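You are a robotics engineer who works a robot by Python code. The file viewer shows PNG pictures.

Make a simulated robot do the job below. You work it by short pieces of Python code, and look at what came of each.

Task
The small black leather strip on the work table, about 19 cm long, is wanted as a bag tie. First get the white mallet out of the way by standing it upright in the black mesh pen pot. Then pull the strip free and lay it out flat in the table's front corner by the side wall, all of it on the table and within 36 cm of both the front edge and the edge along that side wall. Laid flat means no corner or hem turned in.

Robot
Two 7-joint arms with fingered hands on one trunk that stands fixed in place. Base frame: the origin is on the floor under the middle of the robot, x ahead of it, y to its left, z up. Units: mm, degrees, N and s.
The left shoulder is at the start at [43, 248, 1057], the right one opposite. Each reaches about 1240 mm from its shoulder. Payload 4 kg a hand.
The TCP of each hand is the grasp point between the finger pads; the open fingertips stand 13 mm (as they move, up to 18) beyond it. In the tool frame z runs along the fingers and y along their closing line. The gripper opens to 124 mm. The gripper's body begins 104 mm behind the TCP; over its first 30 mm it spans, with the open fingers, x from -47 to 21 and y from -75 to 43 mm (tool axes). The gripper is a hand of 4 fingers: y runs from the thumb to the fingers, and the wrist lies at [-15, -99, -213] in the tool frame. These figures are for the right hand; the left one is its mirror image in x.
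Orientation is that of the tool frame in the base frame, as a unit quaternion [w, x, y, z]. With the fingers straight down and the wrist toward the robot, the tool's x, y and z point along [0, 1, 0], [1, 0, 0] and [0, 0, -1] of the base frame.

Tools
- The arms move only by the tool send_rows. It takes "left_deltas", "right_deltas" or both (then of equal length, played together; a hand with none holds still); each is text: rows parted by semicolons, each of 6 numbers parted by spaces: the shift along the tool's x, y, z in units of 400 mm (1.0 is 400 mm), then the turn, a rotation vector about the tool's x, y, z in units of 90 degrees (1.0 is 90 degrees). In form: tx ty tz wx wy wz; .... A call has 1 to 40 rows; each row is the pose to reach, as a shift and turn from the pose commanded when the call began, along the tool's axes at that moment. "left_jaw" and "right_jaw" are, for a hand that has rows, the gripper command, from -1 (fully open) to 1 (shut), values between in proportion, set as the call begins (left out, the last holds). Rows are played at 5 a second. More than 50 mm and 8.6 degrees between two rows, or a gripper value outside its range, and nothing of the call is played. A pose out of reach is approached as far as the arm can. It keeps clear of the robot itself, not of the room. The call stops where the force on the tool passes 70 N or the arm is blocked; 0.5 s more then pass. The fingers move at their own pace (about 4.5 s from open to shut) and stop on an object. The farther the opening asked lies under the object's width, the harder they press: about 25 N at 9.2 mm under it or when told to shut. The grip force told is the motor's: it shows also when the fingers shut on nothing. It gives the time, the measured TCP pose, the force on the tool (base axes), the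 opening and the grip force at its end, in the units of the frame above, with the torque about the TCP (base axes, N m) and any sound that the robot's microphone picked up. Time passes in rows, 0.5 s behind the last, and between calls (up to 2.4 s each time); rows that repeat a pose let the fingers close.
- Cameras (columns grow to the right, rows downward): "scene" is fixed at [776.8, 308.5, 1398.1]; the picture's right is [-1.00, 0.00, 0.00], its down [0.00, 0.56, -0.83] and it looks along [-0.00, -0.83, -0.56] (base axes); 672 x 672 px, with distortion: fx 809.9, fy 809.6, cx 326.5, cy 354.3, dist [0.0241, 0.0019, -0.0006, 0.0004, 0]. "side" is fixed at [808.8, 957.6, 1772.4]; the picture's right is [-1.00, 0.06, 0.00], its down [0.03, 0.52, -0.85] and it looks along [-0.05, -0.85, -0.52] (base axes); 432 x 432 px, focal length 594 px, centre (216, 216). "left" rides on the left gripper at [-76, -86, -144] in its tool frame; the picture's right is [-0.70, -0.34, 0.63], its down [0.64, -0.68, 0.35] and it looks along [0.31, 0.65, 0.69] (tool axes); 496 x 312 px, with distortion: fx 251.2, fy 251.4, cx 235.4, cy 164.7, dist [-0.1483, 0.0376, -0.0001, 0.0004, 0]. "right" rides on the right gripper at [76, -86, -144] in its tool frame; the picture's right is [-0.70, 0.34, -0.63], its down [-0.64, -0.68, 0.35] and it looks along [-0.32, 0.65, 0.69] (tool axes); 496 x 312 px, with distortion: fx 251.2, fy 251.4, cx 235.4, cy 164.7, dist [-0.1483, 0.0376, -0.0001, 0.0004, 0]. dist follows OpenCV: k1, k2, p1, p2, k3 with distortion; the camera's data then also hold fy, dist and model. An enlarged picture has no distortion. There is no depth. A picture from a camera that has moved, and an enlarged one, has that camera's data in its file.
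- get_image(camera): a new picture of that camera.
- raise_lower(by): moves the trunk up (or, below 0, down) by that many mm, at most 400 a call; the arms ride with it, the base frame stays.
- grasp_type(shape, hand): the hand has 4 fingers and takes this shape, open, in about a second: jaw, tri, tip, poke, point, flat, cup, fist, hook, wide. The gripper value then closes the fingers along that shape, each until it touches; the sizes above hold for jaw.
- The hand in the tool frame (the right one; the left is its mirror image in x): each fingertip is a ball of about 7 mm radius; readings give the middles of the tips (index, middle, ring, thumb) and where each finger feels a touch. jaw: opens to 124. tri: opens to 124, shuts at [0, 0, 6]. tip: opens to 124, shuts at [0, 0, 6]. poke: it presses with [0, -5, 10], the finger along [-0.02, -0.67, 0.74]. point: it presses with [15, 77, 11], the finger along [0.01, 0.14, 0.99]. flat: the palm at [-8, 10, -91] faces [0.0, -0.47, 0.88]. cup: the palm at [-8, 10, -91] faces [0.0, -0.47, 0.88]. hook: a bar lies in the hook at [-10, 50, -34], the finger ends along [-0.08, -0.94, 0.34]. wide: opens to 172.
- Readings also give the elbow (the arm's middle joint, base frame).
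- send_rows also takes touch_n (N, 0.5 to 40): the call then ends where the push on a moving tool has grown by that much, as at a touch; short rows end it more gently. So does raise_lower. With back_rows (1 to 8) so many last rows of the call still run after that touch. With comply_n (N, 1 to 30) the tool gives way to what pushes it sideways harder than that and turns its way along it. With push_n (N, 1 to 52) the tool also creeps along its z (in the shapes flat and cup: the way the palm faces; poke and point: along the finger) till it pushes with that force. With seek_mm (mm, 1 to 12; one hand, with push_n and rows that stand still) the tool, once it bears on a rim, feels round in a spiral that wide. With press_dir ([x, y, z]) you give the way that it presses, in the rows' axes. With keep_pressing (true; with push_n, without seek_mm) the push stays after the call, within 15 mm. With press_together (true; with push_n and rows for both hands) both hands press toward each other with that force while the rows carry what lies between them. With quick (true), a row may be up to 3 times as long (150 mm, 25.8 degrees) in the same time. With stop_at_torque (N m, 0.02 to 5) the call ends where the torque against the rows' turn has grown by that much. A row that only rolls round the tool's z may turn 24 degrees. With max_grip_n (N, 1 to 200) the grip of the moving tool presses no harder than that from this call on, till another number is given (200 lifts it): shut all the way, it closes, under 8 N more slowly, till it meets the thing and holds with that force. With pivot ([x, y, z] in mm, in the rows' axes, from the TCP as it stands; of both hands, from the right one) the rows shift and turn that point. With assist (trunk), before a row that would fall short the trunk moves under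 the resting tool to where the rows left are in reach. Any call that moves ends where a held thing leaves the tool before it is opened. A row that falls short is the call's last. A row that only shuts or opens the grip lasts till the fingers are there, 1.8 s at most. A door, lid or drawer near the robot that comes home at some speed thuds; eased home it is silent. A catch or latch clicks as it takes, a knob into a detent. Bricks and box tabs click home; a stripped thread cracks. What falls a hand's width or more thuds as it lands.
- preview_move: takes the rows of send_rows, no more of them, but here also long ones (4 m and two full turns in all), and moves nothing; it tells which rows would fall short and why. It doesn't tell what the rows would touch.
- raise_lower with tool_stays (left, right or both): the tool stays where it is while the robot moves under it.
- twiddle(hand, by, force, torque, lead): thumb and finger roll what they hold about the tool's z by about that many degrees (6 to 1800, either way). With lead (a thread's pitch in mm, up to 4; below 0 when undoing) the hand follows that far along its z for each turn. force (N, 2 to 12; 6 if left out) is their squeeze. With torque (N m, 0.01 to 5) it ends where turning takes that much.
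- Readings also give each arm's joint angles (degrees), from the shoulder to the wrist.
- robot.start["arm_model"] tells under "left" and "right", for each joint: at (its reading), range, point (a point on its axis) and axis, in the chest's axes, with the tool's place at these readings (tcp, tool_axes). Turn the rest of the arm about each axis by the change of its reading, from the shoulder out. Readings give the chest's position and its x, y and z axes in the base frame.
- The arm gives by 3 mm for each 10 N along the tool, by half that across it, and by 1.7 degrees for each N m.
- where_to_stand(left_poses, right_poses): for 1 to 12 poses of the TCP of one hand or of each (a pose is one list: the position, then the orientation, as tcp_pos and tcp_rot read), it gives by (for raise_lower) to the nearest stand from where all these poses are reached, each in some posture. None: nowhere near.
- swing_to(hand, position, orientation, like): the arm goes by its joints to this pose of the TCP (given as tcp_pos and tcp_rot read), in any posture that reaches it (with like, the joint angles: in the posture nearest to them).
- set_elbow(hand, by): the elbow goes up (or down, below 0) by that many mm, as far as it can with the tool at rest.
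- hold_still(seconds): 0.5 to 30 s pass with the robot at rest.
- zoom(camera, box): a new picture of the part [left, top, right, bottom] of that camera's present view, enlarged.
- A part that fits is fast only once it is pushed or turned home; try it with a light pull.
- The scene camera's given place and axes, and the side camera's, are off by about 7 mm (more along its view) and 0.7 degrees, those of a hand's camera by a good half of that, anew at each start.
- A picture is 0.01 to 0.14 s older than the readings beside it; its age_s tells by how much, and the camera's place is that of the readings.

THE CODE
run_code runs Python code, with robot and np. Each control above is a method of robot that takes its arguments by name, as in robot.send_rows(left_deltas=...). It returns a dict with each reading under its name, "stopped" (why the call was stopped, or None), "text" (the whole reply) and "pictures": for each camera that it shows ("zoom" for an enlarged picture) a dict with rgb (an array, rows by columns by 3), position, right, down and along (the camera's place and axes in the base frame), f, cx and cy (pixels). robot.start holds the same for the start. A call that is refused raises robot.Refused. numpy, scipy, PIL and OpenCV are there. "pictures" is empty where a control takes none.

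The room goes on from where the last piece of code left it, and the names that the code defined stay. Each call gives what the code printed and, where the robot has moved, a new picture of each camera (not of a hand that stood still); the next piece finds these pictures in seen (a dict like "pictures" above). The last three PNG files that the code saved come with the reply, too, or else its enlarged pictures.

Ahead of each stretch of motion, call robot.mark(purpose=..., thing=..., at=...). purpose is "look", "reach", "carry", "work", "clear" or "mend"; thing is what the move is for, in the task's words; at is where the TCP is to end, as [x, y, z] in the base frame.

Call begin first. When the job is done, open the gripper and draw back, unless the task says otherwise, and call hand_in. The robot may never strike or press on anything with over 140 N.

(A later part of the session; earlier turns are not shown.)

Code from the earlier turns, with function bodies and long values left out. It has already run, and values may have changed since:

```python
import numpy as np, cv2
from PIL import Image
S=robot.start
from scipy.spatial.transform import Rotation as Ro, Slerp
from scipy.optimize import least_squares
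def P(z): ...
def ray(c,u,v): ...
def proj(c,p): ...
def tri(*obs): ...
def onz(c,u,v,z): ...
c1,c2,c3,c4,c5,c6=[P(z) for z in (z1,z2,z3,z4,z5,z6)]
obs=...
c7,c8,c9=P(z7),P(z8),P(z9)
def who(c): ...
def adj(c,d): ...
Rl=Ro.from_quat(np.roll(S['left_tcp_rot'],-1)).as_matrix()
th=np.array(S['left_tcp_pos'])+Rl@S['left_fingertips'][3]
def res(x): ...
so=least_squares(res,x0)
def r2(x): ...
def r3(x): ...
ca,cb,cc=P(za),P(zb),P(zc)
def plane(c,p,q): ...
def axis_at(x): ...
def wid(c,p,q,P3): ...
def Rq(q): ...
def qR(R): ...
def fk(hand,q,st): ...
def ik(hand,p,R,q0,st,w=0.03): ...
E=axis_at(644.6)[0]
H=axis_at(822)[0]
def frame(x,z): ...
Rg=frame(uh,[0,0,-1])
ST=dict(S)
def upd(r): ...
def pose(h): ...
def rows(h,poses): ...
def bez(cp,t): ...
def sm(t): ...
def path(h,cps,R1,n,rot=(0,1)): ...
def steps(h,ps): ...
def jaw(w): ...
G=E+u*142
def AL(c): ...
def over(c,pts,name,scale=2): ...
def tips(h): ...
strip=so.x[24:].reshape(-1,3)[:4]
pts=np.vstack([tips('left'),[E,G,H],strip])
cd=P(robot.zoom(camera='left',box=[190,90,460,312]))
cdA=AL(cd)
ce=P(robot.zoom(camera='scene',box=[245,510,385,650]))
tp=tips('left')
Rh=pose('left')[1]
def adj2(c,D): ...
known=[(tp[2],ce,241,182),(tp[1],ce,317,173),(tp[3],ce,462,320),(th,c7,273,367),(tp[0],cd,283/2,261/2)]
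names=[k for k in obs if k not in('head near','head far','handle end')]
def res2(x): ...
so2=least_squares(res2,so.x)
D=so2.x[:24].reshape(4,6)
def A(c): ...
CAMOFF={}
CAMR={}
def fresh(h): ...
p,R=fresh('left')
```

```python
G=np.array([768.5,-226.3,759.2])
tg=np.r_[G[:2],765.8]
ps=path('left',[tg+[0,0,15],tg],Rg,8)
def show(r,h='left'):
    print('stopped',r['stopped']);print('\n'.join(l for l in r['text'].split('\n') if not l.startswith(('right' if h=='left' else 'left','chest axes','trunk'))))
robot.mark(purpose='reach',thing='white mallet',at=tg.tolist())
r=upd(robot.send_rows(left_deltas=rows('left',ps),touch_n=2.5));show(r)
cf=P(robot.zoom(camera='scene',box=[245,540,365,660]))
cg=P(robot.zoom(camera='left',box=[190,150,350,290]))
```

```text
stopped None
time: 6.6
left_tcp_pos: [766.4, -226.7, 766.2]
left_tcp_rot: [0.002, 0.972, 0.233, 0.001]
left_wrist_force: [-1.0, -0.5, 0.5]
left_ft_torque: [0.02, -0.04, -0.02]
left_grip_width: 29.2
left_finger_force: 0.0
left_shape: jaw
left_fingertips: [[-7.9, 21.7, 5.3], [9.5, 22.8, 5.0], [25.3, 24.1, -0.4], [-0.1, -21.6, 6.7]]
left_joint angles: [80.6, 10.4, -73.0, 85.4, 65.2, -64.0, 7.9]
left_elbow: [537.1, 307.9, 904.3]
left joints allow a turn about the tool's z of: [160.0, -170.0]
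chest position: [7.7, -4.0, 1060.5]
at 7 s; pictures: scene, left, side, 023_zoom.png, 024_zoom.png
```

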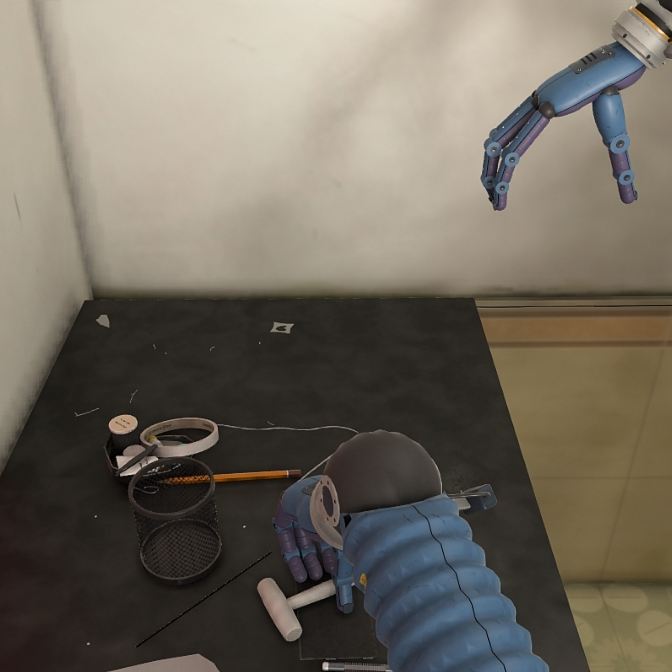

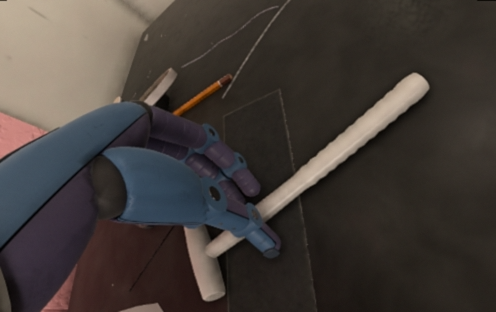

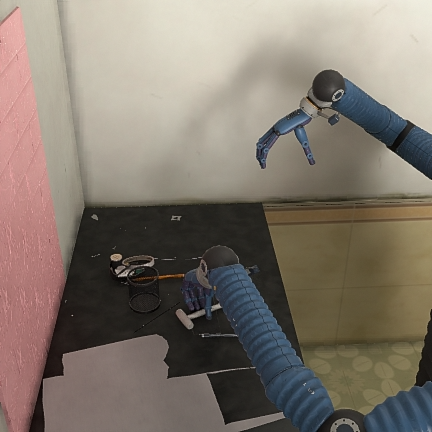

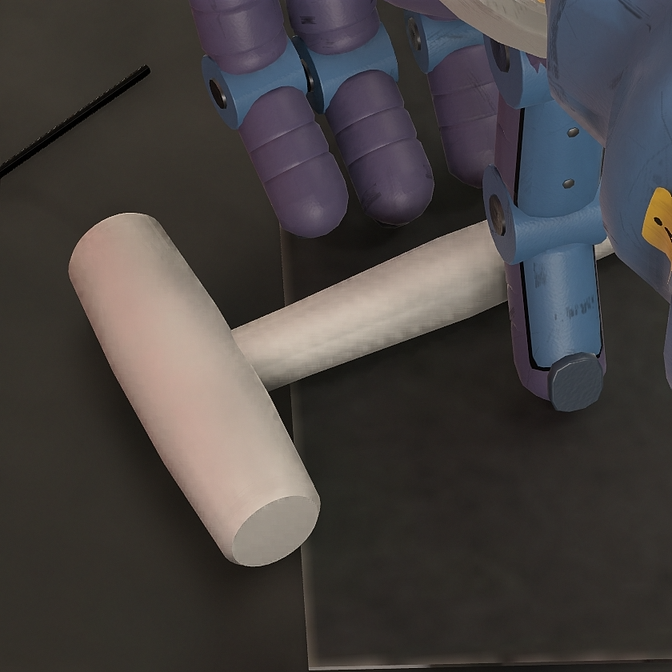

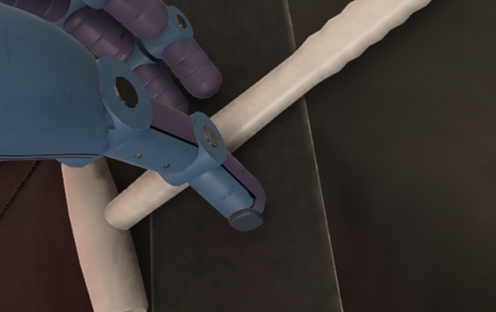

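```python
p,R=pose('left');tg=p+[0,0,-1.3]
robot.mark(purpose='reach',thing='white mallet',at=tg.tolist())
r=upd(robot.send_rows(left_deltas=rows('left',[(tg,R)]*5),left_jaw=1,max_grip_n=14));show(r)
cf=P(robot.zoom(camera='scene',box=[245,540,365,660]))
cg=P(robot.zoom(camera='left',box=[170,50,450,312]))
```

```text
stopped None
time: 8.1
left_tcp_pos: [766.3, -226.5, 765.8]
left_tcp_rot: [0.002, 0.972, 0.233, 0.001]
left_wrist_force: [0.2, -0.1, 1.2]
left_mean force: [-0.14, -0.04, 1.13]
left_ft_torque: [0.04, -0.01, -0.03]
left_grip_width: 10.4
left_finger_force: 13.7
left_shape: jaw
left_fingertips: [[-6.9, 11.1, 4.5], [9.3, 11.2, 3.5], [25.9, 8.1, -0.2], [-0.5, -13.3, 6.9]]
left_touch: [[-8.4, 7.4, 4.6], [8.4, 5.7, 6.1], [25.9, 4.1, 3.3], [0.0, -7.3, 4.9]]
left_joint angles: [80.6, 10.4, -73.0, 85.3, 65.2, -64.0, 7.8]
left_elbow: [537.2, 307.5, 902.3]
left joints allow a turn about the tool's z of: [160.0, -170.0]
chest position: [7.6, -3.9, 1060.5]
at 8 s; pictures: scene, left, side, 027_zoom.png, 028_zoom.png
```

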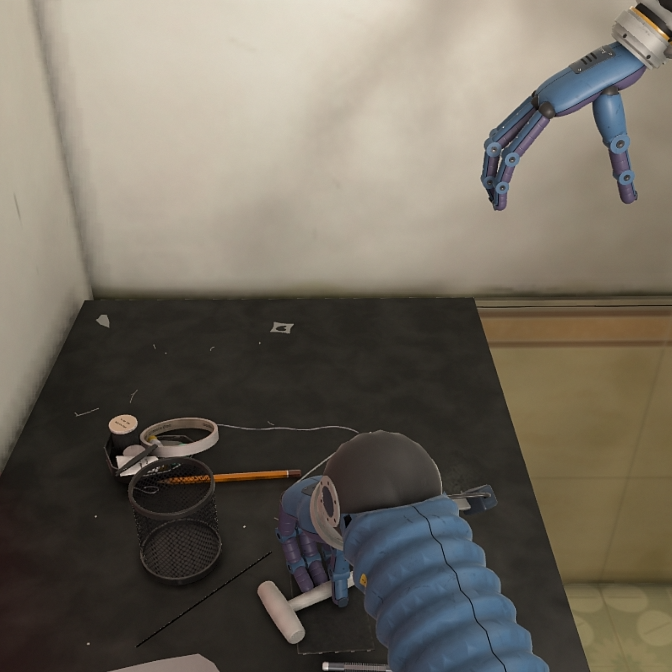

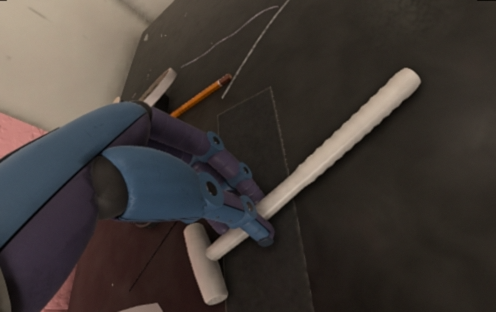

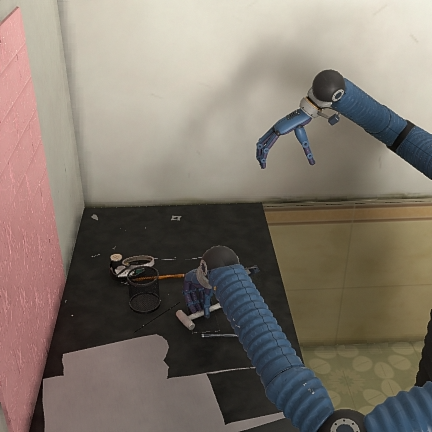

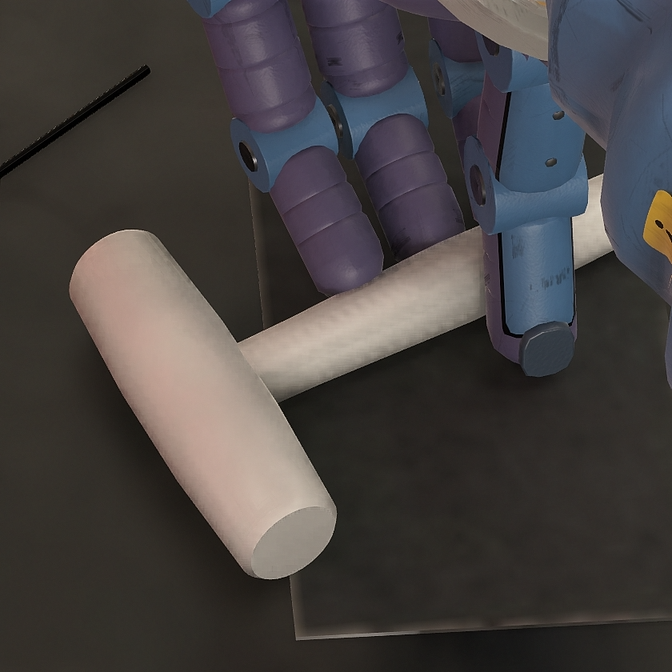

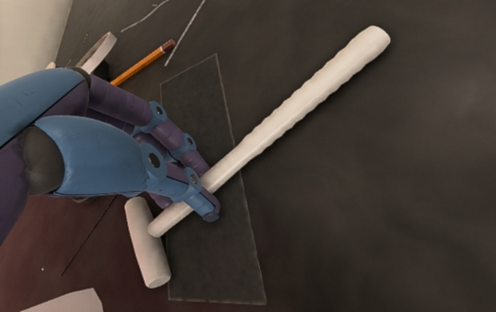

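```python
def tagL(c): c['_R']=pose('left')[1]@Rl.T;c['_who']=2;return A(c)
cgA=tagL(cg)
p,R=pose('left')
E2=onz(cgA,379,36,756.8);N2=onz(cgA,154,230,760.3);N3=onz(A(cf),259,371,760.3)
print(E2,N2,N3,R.T@(E2-p),R.T@(N2-p),R.T@(N3-p))
Et=R.T@(E2-p);Nt=R.T@(N2-p);at=(Nt-Et)/np.linalg.norm(Nt-Et);print(np.round(at,3).tolist())
POT=np.array([924,-278.3])
def Rfinal(at,lean,phi=0):
    l=np.radians(lean);f=np.radians(phi);d=np.array([np.cos(f),np.sin(f),0])
    return frame2(d*np.sin(l)+[0,0,np.cos(l)],d)@frame2(at,[0,0,1]).T
def frame2(x,z):
    x=np.array(x,float);x/=np.linalg.norm(x);z=np.array(z,float);z=z-x*(x@z);z/=np.linalg.norm(z);return np.stack([x,np.cross(z,x),z],1)
Rf=Rfinal(at,15,0)
tg=np.r_[POT+[2,0],872]-Rf@Et
ps=path('left',[p+[0,0,230],tg+[-60,15,60],tg],Rf,21,rot=(.13,.95))
print(tg,steps('left',ps))
for pp,RR in ps: print(pp,'foot',pp+RR@Et,'head',pp+RR@(Et+at*200),'cam',pp+RR@CAMOFF['left'])
print(robot.preview_move(left_deltas=rows('left',ps))['text'])
```

```text
[ 645.5 -297.8  756.8] [ 809.7 -202.6  760.3] [ 808.2 -202.8  760.3] [-140.     8.7    8.9] [49.5 -1.6  5.5] [48.1 -2.1  5.5]
[0.998, -0.054, -0.018]
[ 956.1 -277.2 1009.3] (np.float64(30.647969466473175), np.float64(6.867075710313968))
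[ 766.3 -226.5  770.3] foot [ 645.5 -297.8  761.3] head [ 818.5 -197.5  765. ] cam [ 657.1 -184.3  913. ]
[ 766.5 -226.6  783.1] foot [ 645.8 -297.8  774.1] head [ 818.8 -197.6  777.8] cam [ 657.3 -184.4  925.7]
[ 767.5 -226.8  802.6] foot [ 646.7 -298.   793.5] head [ 819.7 -197.8  797.3] cam [ 658.1 -184.6  945.1]
[ 769.6 -227.4  827.1] foot [ 648.6 -297.8  815.4] head [ 822.2 -198.8  823. ] cam [ 657.9 -185.2  967.8]
[ 773.7 -228.5  855. ] foot [ 652.2 -297.   837.6] head [ 826.7 -200.6  853.3] cam [ 657.  -186.2  991.5]
[ 780.1 -230.3  884.3] foot [ 658.4 -295.8  858.7] head [ 833.7 -203.5  886.2] cam [ 656.4 -187.6 1014.5]
[ 789.  -232.7  913.5] foot [ 668.  -294.4  877.5] head [ 843.  -207.4  920. ] cam [ 657.1 -189.2 1035. ]
[ 800.5 -235.9  941.2] foot [ 681.4 -292.9  893.2] head [ 854.5 -212.5  952.9] cam [ 659.8 -190.9 1051.7]
[ 814.5 -239.7  966. ] foot [ 698.7 -291.1  905.2] head [ 867.8 -218.5  983.6] cam [ 665.2 -192.4 1063.6]
[ 830.3 -244.   987.2] foot [ 719.8 -289.3  913.2] head [ 882.2 -225.3 1010.9] cam [ 673.3 -193.6 1070.2]
[ 847.4 -248.6 1004.2] foot [ 744.  -287.4  917.3] head [ 897.  -232.7 1033.9] cam [ 684.3 -194.2 1071.4]
[ 865.  -253.3 1016.7] foot [ 770.4 -285.6  917.9] head [ 911.7 -240.3 1052. ] cam [ 697.7 -194.3 1067.4]
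[ 882.4 -258.  1024.7] foot [ 797.9 -283.8  915.4] head [ 925.4 -247.8 1065.2] cam [ 712.9 -193.8 1059.1]
[ 898.9 -262.4 1028.6] foot [ 825.2 -282.1  910.6] head [ 937.8 -254.8 1073.6] cam [ 729.  -192.7 1047.5]
[ 913.8 -266.3 1029. ] foot [ 851.1 -280.6  904.1] head [ 948.5 -261.2 1077.7] cam [ 745.2 -191.3 1033.7]
[ 926.7 -269.7 1026.7] foot [ 874.3 -279.4  896.7] head [ 957.3 -266.7 1078.2] cam [ 760.6 -189.6 1019.2]
[ 937.3 -272.4 1022.7] foot [ 894.  -278.4  889.2] head [ 964.3 -271.2 1076.3] cam [ 774.1 -188.1 1005.2]
[ 945.6 -274.6 1018. ] foot [ 909.3 -277.8  882.2] head [ 969.7 -274.6 1072.9] cam [ 785.1 -186.8  993.1]
[ 951.4 -276.  1013.6] foot [ 919.8 -277.6  876.7] head [ 973.7 -276.9 1069.3] cam [ 793.  -186.1  984.1]
[ 954.9 -276.9 1010.4] foot [ 924.8 -278.   873.2] head [ 976.6 -278.  1066.4] cam [ 797.2 -186.3  979.5]
[ 956.1 -277.2 1009.3] foot [ 926.  -278.3  872. ] head [ 977.8 -278.3 1065.2] cam [ 798.4 -186.6  978.3]
every row is in reach
left fingertips at the last pose, as now bent (base frame): [[960.0, -288.0, 999.0], [963.0, -289.0, 1015.0], [964.0, -287.0, 1033.0], [964.0, -264.0, 1007.0]]
at 8 s; pictures: scene, side
```

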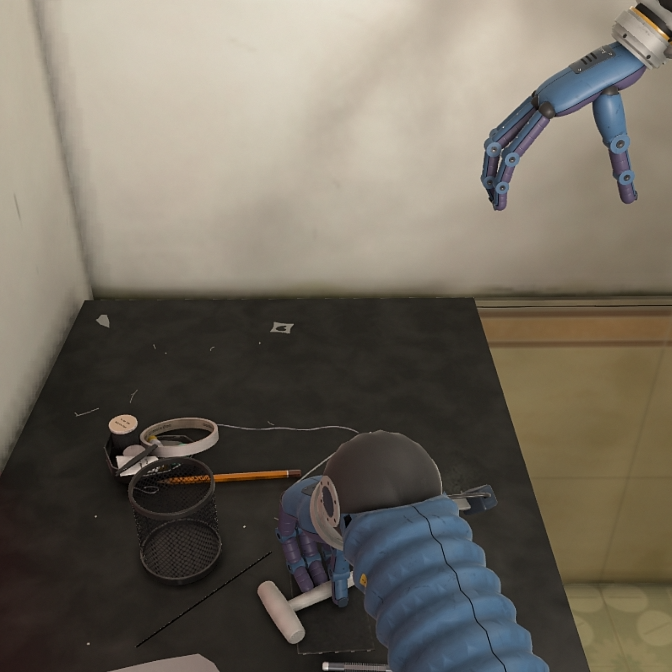

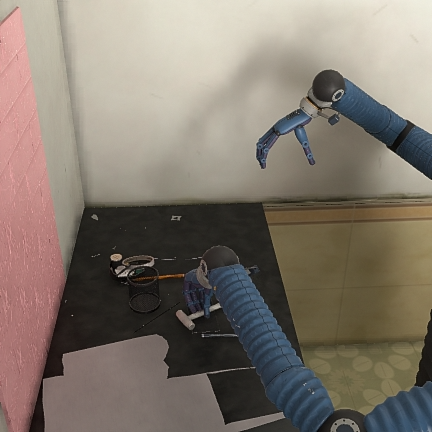

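```python
robot.mark(purpose='carry',thing='white mallet',at=[float(tg[0]),float(tg[1]),892.])
r=upd(robot.send_rows(left_deltas=rows('left',ps)));show(r)
p,R=pose('left')
circ=[np.r_[POT+42.7*np.array([np.cos(a),np.sin(a)]),844] for a in np.linspace(0,2*np.pi,13)[:-1]]
pts=np.vstack([[p+R@Et,p+R@(Et+at*199)],circ])
ch=A(P(robot.zoom(camera='scene',box=[20,240,380,600])));over(ch,pts,'a.png',1)
ci=tagL(P(robot.zoom(camera='left',box=[160,0,496,312])));over(ci,pts,'b.png',2)
cj=P(robot.zoom(camera='right',box=[110,0,310,126]));over(A(cj),pts,'c.png',2)
```

```text
stopped None
time: 12.6
left_tcp_pos: [956.5, -277.9, 1008.0]
left_tcp_rot: [-0.015, 0.798, -0.024, 0.601]
left_wrist_force: [0.4, 0.0, 0.0]
left_ft_torque: [0.03, 0.01, 0.0]
left_grip_width: 9.2
left_finger_force: 14.4
left_shape: jaw
left_fingertips: [[-8.0, 10.8, 5.0], [8.6, 11.1, 5.0], [25.9, 8.1, -0.2], [-0.5, -13.3, 6.9]]
left_touch: [[-8.2, 7.7, 4.9], [7.4, 7.0, 5.2], [24.6, 4.2, 2.9], [0.2, -5.7, 3.8]]
left_joint angles: [96.4, 5.9, -81.9, 77.4, 29.1, -38.6, -23.8]
left_elbow: [562.6, 265.6, 1037.3]
left joints allow a turn about the tool's z of: [130.0, -80.0]
chest position: [7.6, -5.7, 1060.7]
at 13 s; pictures: scene, left, side, a.png, b.png, c.png
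```

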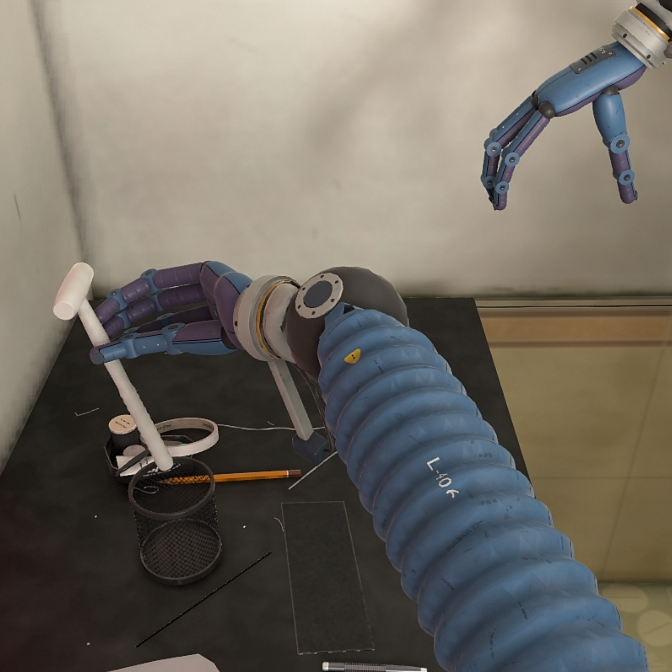

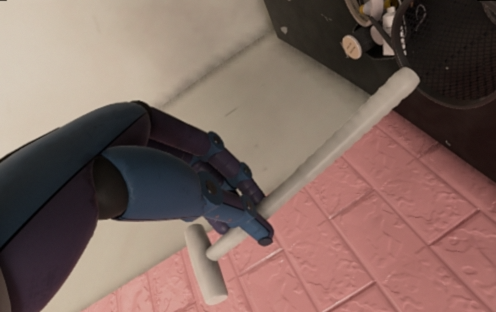

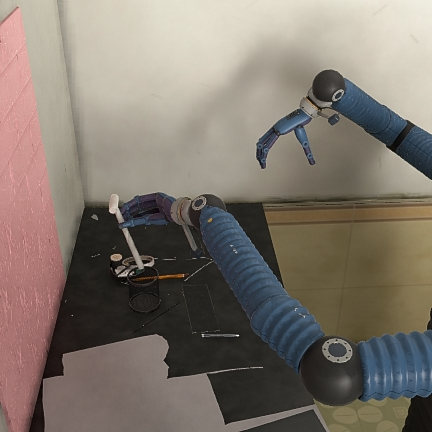

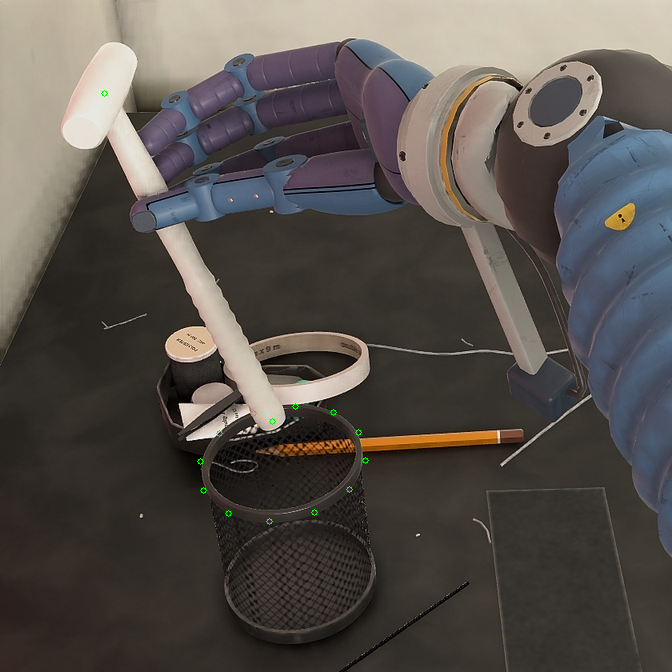

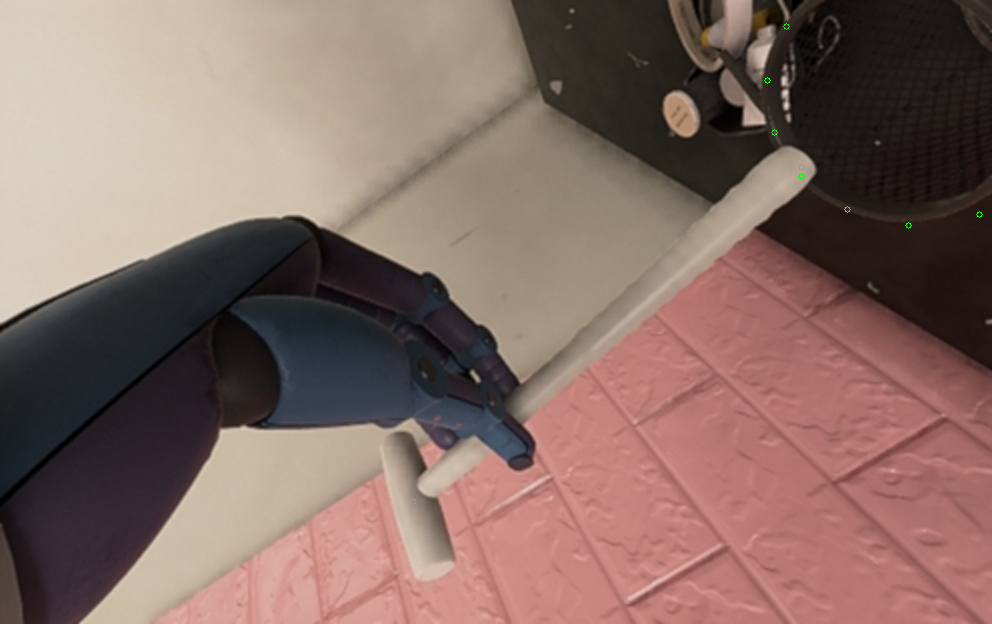

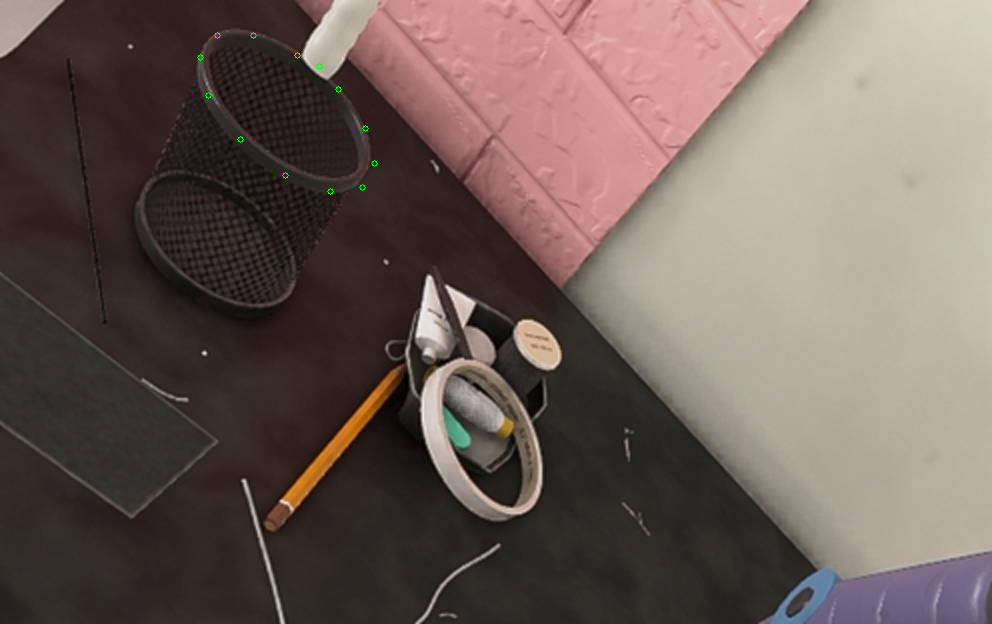

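```python
p,R=pose('left');print(p+R@Et)
t1=p+[-2.5,0,-102];t2=p+[-1.5,0,-121]
robot.mark(purpose='carry',thing='white mallet',at=t2.tolist())
r=upd(robot.send_rows(left_deltas=rows('left',path('left',[t1],R,7))));print(r['stopped'],r['left_tcp_pos'],r['left_wrist_force'])
if r['stopped'] is None and np.linalg.norm(r['left_wrist_force'])<2.5:
    p1,R1=pose('left')
    r=upd(robot.send_rows(left_deltas=rows('left',[(p1+(t2-p1)*k/10,R1) for k in range(1,11)]),touch_n=1.5));show(r)
p,R=pose('left');print(p+R@Et)
ch=A(P(robot.zoom(camera='scene',box=[40,330,310,600])))
ci=tagL(P(robot.zoom(camera='left',box=[160,0,496,312])))
cj=A(P(robot.zoom(camera='right',box=[110,0,230,76])))
```

```text
[ 926.3 -278.7  870.8]
None [954.4, -278.9, 907.6] [-0.2, 0.6, -0.1]
stopped stopped in row 9 (left hand): the force on the tool changed by as much as was asked; the commanded pose now lies on the row's line, as far along as the tool got
time: 16.8
left_tcp_pos: [955.1, -276.6, 894.2]
left_tcp_rot: [-0.015, 0.799, -0.023, 0.601]
left_wrist_force: [-0.2, -0.6, -0.8]
left_ft_torque: [0.02, -0.01, 0.0]
left_grip_width: 9.2
left_finger_force: 13.8
left_shape: jaw
left_fingertips: [[-8.0, 10.8, 5.0], [8.6, 11.1, 5.0], [25.9, 8.1, -0.2], [-0.5, -13.3, 6.9]]
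left_touch: [[-8.5, 7.0, 4.3], [8.6, 6.2, 5.3], [25.0, 4.4, 2.9], [-0.1, -6.1, 3.9]]
left_joint angles: [87.6, 5.8, -82.4, 77.0, 17.8, -35.9, -19.9]
left_elbow: [553.9, 266.3, 953.9]
left joints allow a turn about the tool's z of: [120.0, -60.0]
chest position: [7.7, -5.7, 1060.2]
stopped in row 9 (left hand): the force on the tool changed by as much as was asked; the commanded pose now lies on the row's line, as far along as the tool got
[ 924.7 -277.7  757. ]
at 17 s; pictures: scene, left, side, 039_zoom.png, 040_zoom.png, 041_zoom.png
```

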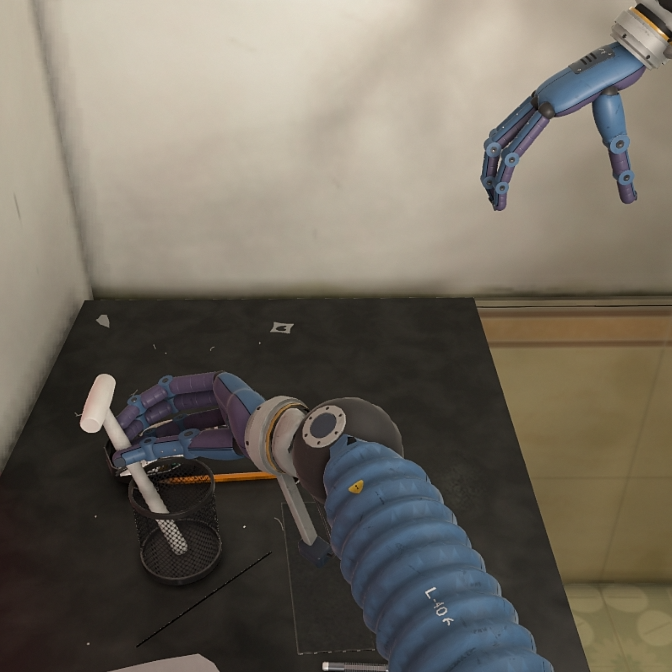

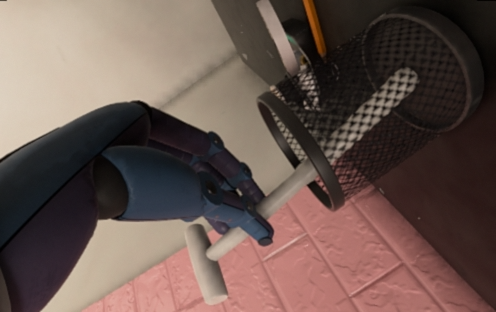

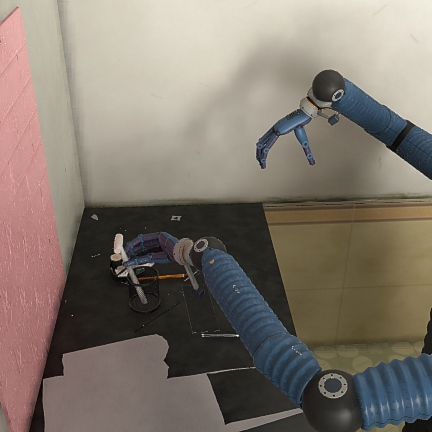

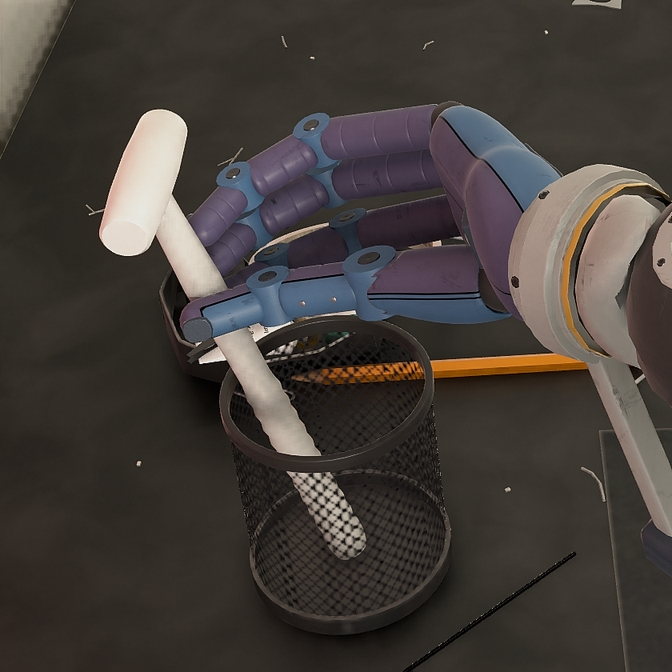

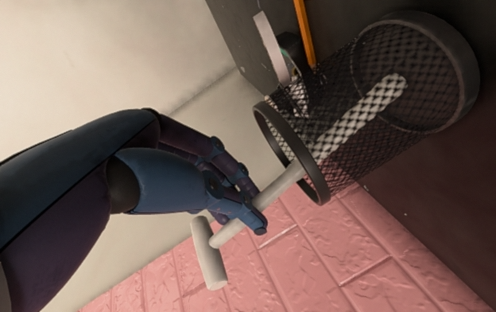

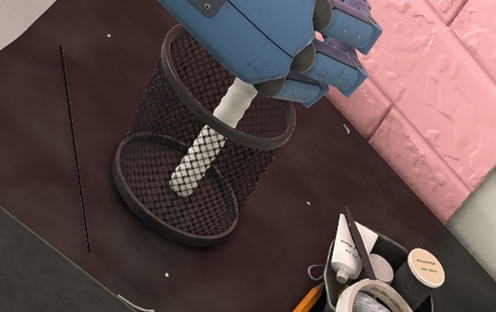

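```python
print('foot',*tri((ch,351,546),(ci,399,84),(cj,180,191)))
pl=[plane(ch,(351,546),(163,207)),plane(ci,(399,84),(215,241)),plane(cj,(180,191),(243,90))]
def ax_z(pl,z):
    Am=np.array([n[:2] for o,n in pl]);b=np.array([n@o-n[2]*z for o,n in pl]);s=np.linalg.lstsq(Am,b,rcond=None)[0];return np.r_[s,z],Am@s-b
for z in(757,843,940): print(*ax_z(pl,z))
rimi={'ch':[(228,397),(250,442),(310,457),(380,437),(424,385),(400,335)],'ci':[(256,106),(322,201)],'cj':[(170,45),(200,103),(260,140),(290,120)]}
cm={'ch':ch,'ci':ci,'cj':cj}
s=least_squares(lambda x:[np.hypot(*(onz(cm[k],u_,v,844)[:2]-x[:2]))-x[2] for k in('ch','cj') for u_,v in rimi[k]],[924,-278,37]);print(s.x,s.fun)
ck=A(P(robot.zoom(camera='scene',box=[115,465,240,590])))
cl=tagL(P(robot.zoom(camera='left',box=[340,0,496,140])))
```

```text
foot [ 924.5 -278.3  755.2] [0.7 1.  0.6]
[ 924.9 -278.   757. ] [-0.6  0.8 -0.4]
[ 947.  -276.8  843. ] [ 0.2 -0.2  0.1]
[ 972.  -275.4  940. ] [ 1.1 -1.4  0.7]
[ 924.3 -278.7   37.2] [ 0.6  0.3 -0.9 -1.7  0.4  2.4  2.3 -1.4 -0.7 -1.4]
at 17 s; pictures: 043_zoom.png, 044_zoom.png
```

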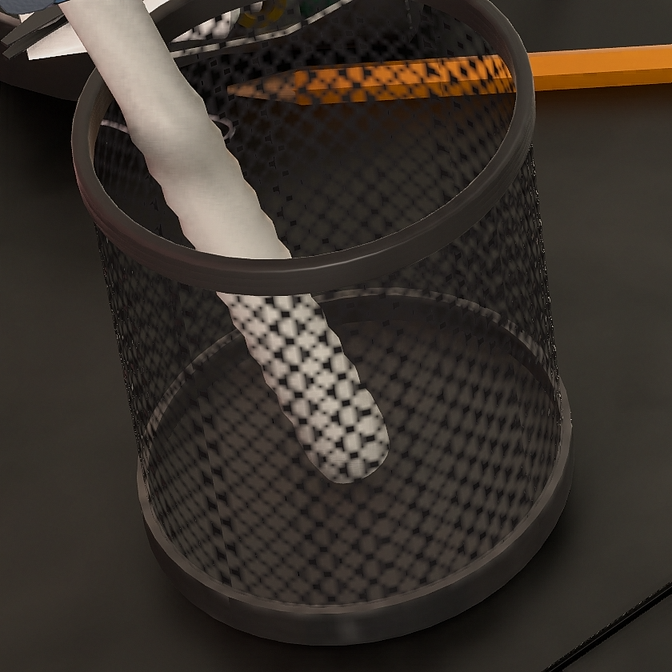

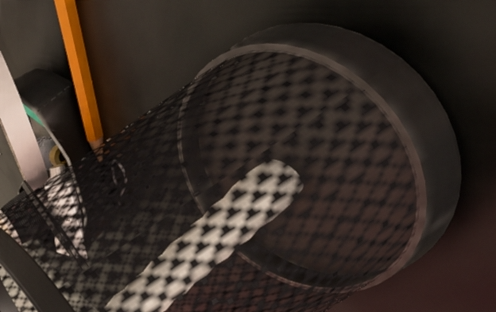

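```python
p,R=pose('left');t=p+[6,-1.2,-1.5]
robot.mark(purpose='carry',thing='white mallet',at=t.tolist())
r=upd(robot.send_rows(left_deltas=rows('left',[(p+[2.5,-.5,0],R),(p+[5,-1,-.5],R),(t,R)])));show(r)
p,R=pose('left')
if np.linalg.norm(r['left_wrist_force'])<6:
    robot.mark(purpose='clear',thing='white mallet',at=p.tolist())
    r=upd(robot.send_rows(left_deltas='0 0 0 0 0 0',left_jaw=jaw(45)));show(r)
ch=A(P(robot.zoom(camera='scene',box=[40,330,310,600])))
cj=A(P(robot.zoom(camera='right',box=[110,0,230,76])))
```

```text
stopped None
time: 17.6
left_tcp_pos: [962.3, -280.4, 892.0]
left_tcp_rot: [-0.015, 0.799, -0.023, 0.601]
left_wrist_force: [0.2, -0.1, 0.9]
left_ft_torque: [0.02, 0.0, 0.01]
left_grip_width: 8.9
left_finger_force: 14.7
left_shape: jaw
left_fingertips: [[-8.0, 10.8, 5.0], [8.6, 11.1, 5.0], [25.9, 8.1, -0.2], [-0.5, -13.3, 6.9]]
left_touch: [[-8.0, 7.1, 5.3], [7.8, 6.3, 5.2], [26.0, 3.5, 4.3], [-0.4, -5.9, 3.6]]
left_joint angles: [87.6, 5.3, -82.4, 75.7, 18.0, -35.1, -20.2]
left_elbow: [552.6, 259.8, 957.2]
left joints allow a turn about the tool's z of: [120.0, -60.0]
chest position: [7.6, -5.7, 1060.3]
stopped None
time: 19.2
left_tcp_pos: [962.3, -280.3, 891.6]
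left_tcp_rot: [-0.015, 0.799, -0.023, 0.601]
left_wrist_force: [-0.7, 0.1, 0.9]
left_mean force: [-0.1, 0.08, 0.2]
left_ft_torque: [0.01, 0.0, 0.01]
left_grip_width: 45.2
left_finger_force: 0.0
left_shape: jaw
left_fingertips: [[-7.6, 29.8, 5.7], [7.5, 28.9, 5.2], [25.9, 29.8, 0.1], [-0.3, -30.0, 7.6]]
left_joint angles: [87.6, 5.3, -82.4, 75.7, 17.9, -35.1, -20.2]
left_elbow: [553.5, 258.7, 955.7]
left joints allow a turn about the tool's z of: [120.0, -60.0]
chest position: [7.6, -5.7, 1060.2]
at 19 s; pictures: scene, left, side, 047_zoom.png, 048_zoom.png
```

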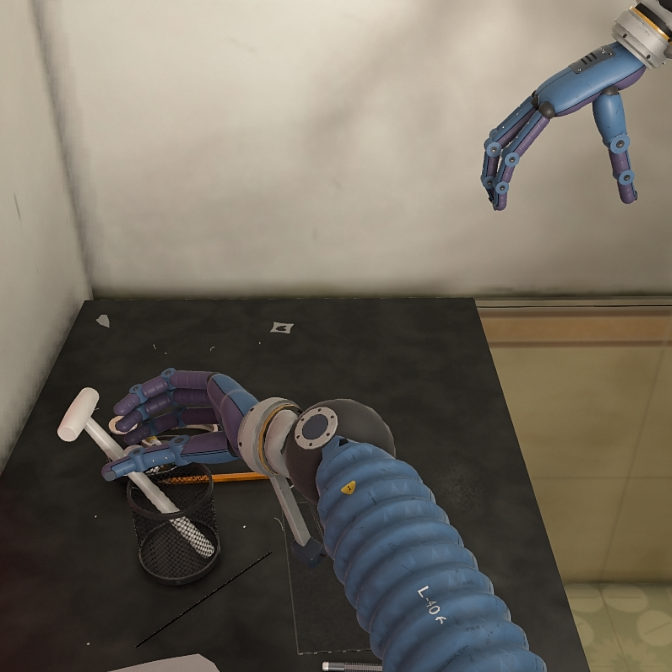

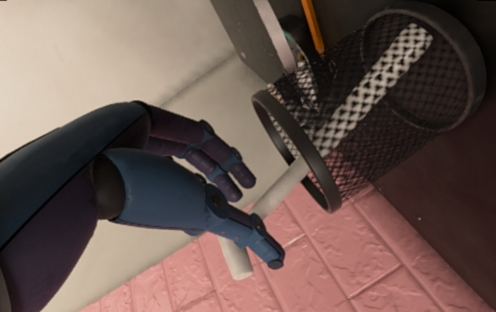

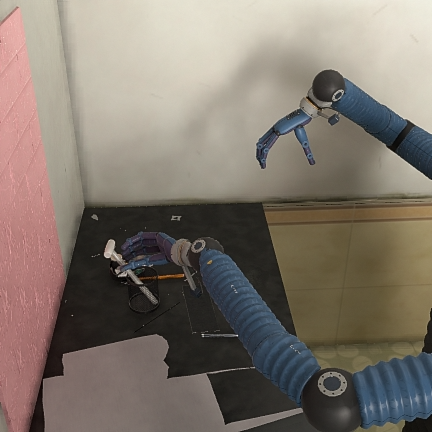

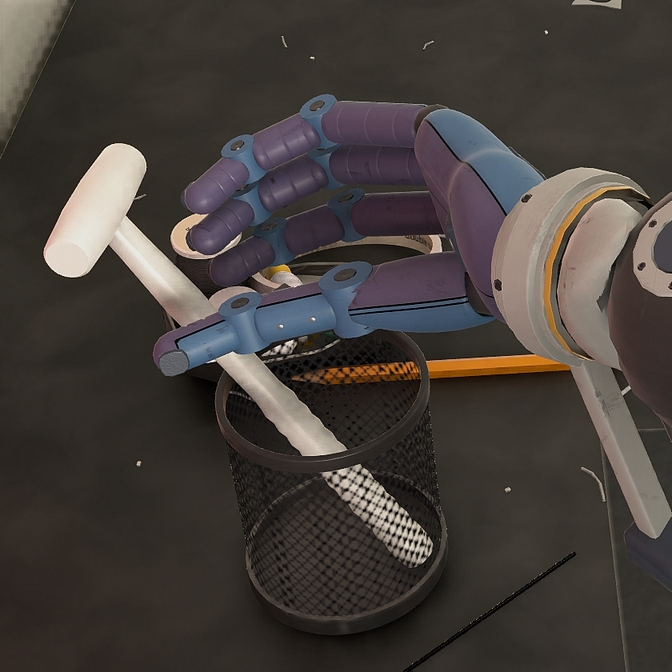

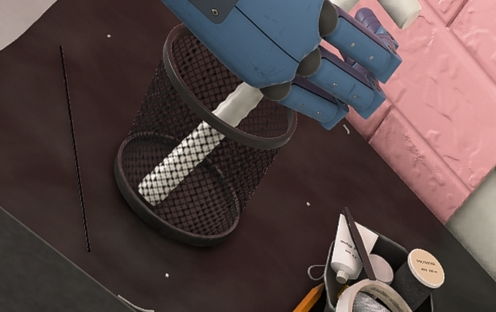

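```python
ci=tagL(P(robot.zoom(camera='left',box=[160,0,496,312])))
cs=A(P(robot.zoom(camera='side',box=[90,225,190,325])))
cl=tagL(P(robot.zoom(camera='left',box=[210,70,400,240])))
print('foot',*tri((ch,419,555),(cj,146,197)))
```

```text
foot [ 894.7 -271.8  757.1] [0.5 0.5]
at 19 s; pictures: 050_zoom.png, 051_zoom.png, 052_zoom.png
```

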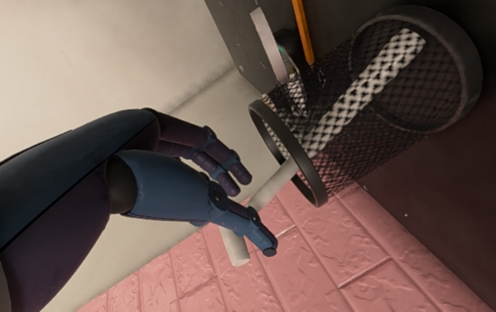

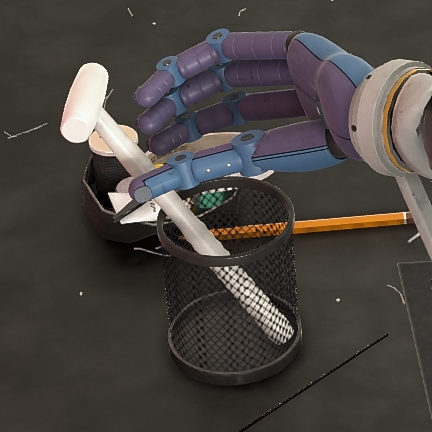

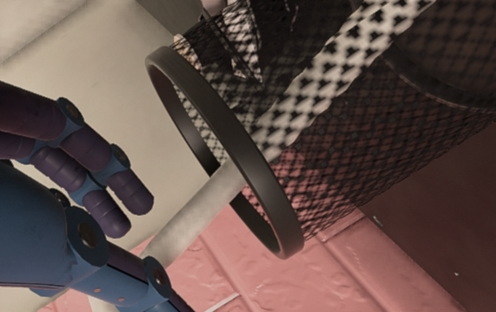

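```python
print('foot',*tri((ch,419,555),(cj,146,197),(ci,415,37),(cs,284,336)))
pl=[plane(ch,(419,555),(119,229)),plane(ci,(415,37),(255,203)),plane(cj,(146,197),(247,94)),plane(cs,(284,336),(100,122)),plane(cl,(400,8),(157,255))]
for z in(757,843,876,920): print(*ax_z(pl,z))
F=ax_z(pl,757)[0];a1=ax_z(pl,920)[0]-F;a1/=np.linalg.norm(a1);print('lean',np.degrees(np.arccos(a1[2])),'dir',np.degrees(np.arctan2(a1[1],a1[0])))
Hc=F+a1*199.4;print(Hc,proj(ch,Hc))
# head faces
for uv in((66,260),(124,160)):
    o,d=ray(ch,*uv);t=((Hc-o)@a1)/(d@a1);print(o+d*t-Hc)
rimo={'ch':[(215,400),(226,438),(262,466),(312,472),(370,456),(415,422),(431,380),(420,348)],'cj':[(162,45),(175,90),(215,130),(260,148),(290,138),(296,120)],'cl':[(147,58),(160,46),(303,245),(282,259)]}
cm={'ch':ch,'cl':cl,'cj':cj}
s=least_squares(lambda x:[np.hypot(*(onz(cm[k],u_,v,x[3])[:2]-x[:2]))-x[2] for k in rimo for u_,v in rimo[k]],[924,-278,41,844],loss='soft_l1');print(s.x,s.fun)
cm2=A(P(robot.zoom(camera='scene',box=[110,440,222,552])))
circ=[np.r_[np.array([925.6,-278.6])+rr*np.array([np.cos(a),np.sin(a)]),zz] for a in np.linspace(0,2*np.pi,25)[:-1] for rr,zz in((37.5,846),(41.3,841))]
over(cm2,circ,'a.png',1.5);over(cl,circ,'b.png',2);over(cj,circ,'c.png',2)
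```

```text
foot [ 894.2 -272.7  757.2] [1.  0.9 1.6 0.4]
[ 893.9 -272.5  757. ] [ 0.9 -1.7  0.7  0.4 -0. ]
[ 948.9 -282.9  843. ] [ 1.1 -2.3  1.7  1.7 -1.3]
[ 970.  -286.9  876. ] [ 1.2 -2.6  2.1  2.2 -1.8]
[ 998.1 -292.2  920. ] [ 1.3 -2.9  2.6  2.9 -2.5]
lean 33.04262123108936 dir -10.69858543571042
[1000.7 -292.7  924.2] [[103.2 206.5]]
[ 5.8 30.8 -0. ]
[  1.6 -35.8  -5.3]
[ 923.3 -276.8   43.2  844.7] [ 0.1 -0.3  0.6 -0.4 -2.6 -3.6 -3.5 -2.3 -1.2  2.   3.1  0.8 -1.8 -1.5  3.2  3.6  2.7  2. ]
at 19 s; pictures: a.png, b.png, c.png
```

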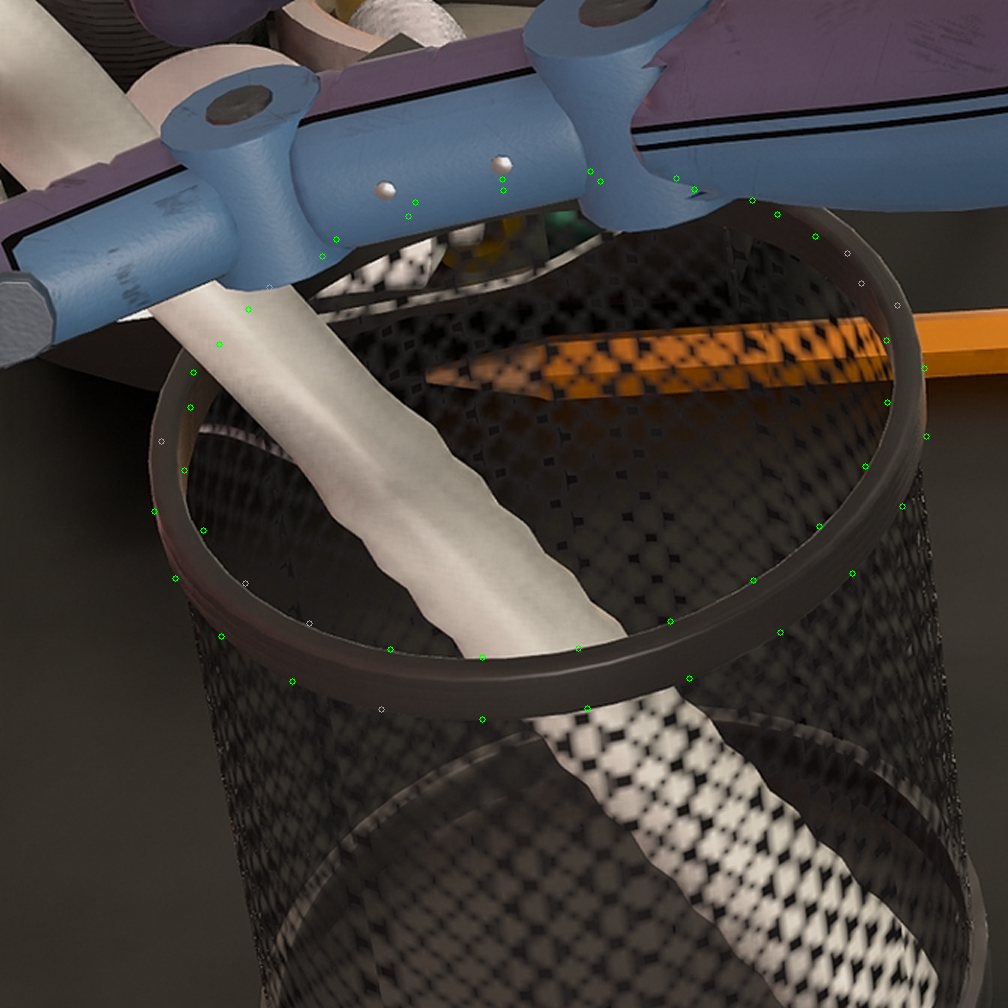

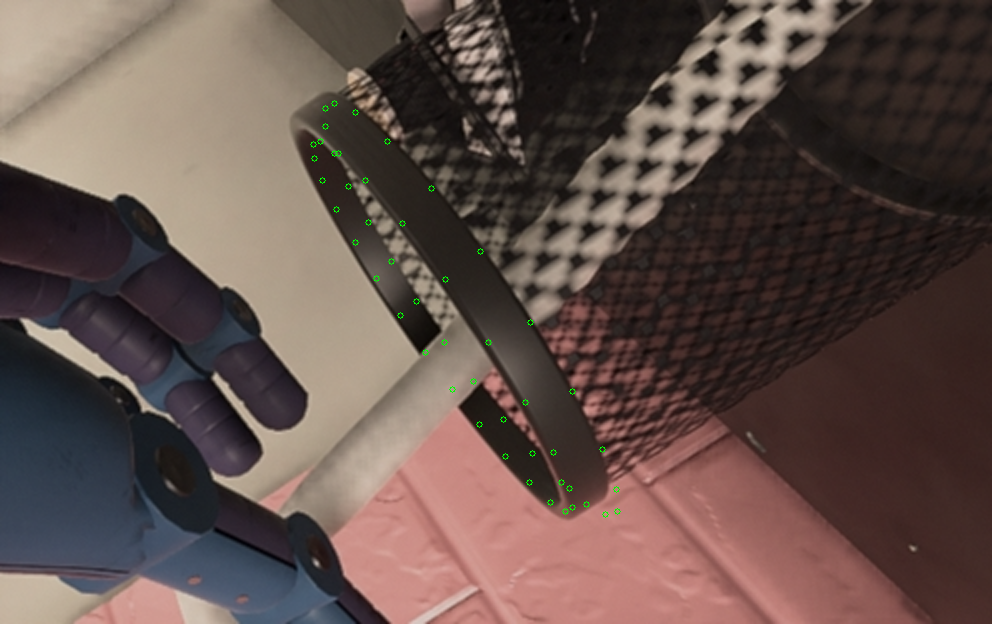

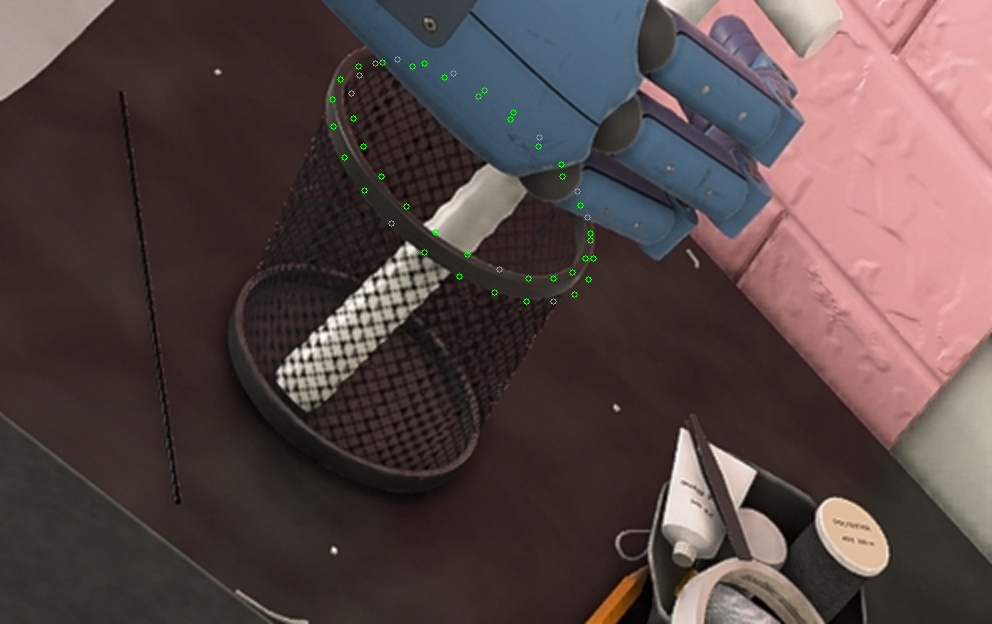

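```python
POT=np.array([925.8,-278.3])
f=np.radians(-7);dh=np.array([np.cos(f),np.sin(f),0])
R2=frame2(a1,dh)@frame2(at,[0,0,1]).T
t=F-R2@(Et+[-2,0,-1.5])
print(t,pose('left')[0],'rim in tool',R2.T@(np.r_[POT+41*dh[:2],848]-t))
ps=path('left',[t],R2,6);print(steps('left',ps),robot.preview_move(left_deltas=rows('left',ps))['text'])
robot.mark(purpose='mend',thing='white mallet',at=t.tolist())
r=upd(robot.send_rows(left_deltas=rows('left',ps),left_jaw=jaw(30)));show(r)
p,R=pose('left');pts=np.vstack([tips('left'),[p+R@(Et+at*k) for k in(0,50,100,140,190)]])
ch=A(P(robot.zoom(camera='scene',box=[40,360,280,600])));over(ch,pts,'a.png',1)
ci=tagL(P(robot.zoom(camera='left',box=[170,50,450,312])));over(ci,pts,'b.png',2)
```

```text
[ 966.2 -285.5  879. ] [ 962.3 -280.3  891.6] rim in tool [-25.8   0.4  17.4]
(np.float64(3.412566953398807), np.float64(4.606268686061882)) every row is in reach
left fingertips at the last pose, as now bent (base frame): [[960.0, -312.0, 866.0], [969.0, -313.0, 880.0], [975.0, -317.0, 897.0], [975.0, -254.0, 877.0]]
stopped None
time: 20.8
left_tcp_pos: [966.0, -285.3, 878.3]
left_tcp_rot: [-0.002, 0.878, -0.088, 0.471]
left_wrist_force: [-0.6, -0.2, 0.4]
left_ft_torque: [-0.01, 0.02, -0.02]
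left_grip_width: 28.9
left_finger_force: 0.1
left_shape: jaw
left_fingertips: [[-8.2, 21.9, 5.1], [8.8, 22.1, 4.4], [25.6, 22.7, -0.2], [0.4, -23.2, 7.3]]
left_joint angles: [98.3, 3.9, -92.2, 67.8, 64.1, -30.5, -42.0]
left_elbow: [566.8, 246.5, 1047.7]
left joints allow a turn about the tool's z of: [120.0, -100.0]
chest position: [9.1, -5.4, 1060.5]
at 21 s; pictures: scene, left, side, a.png, b.png
```

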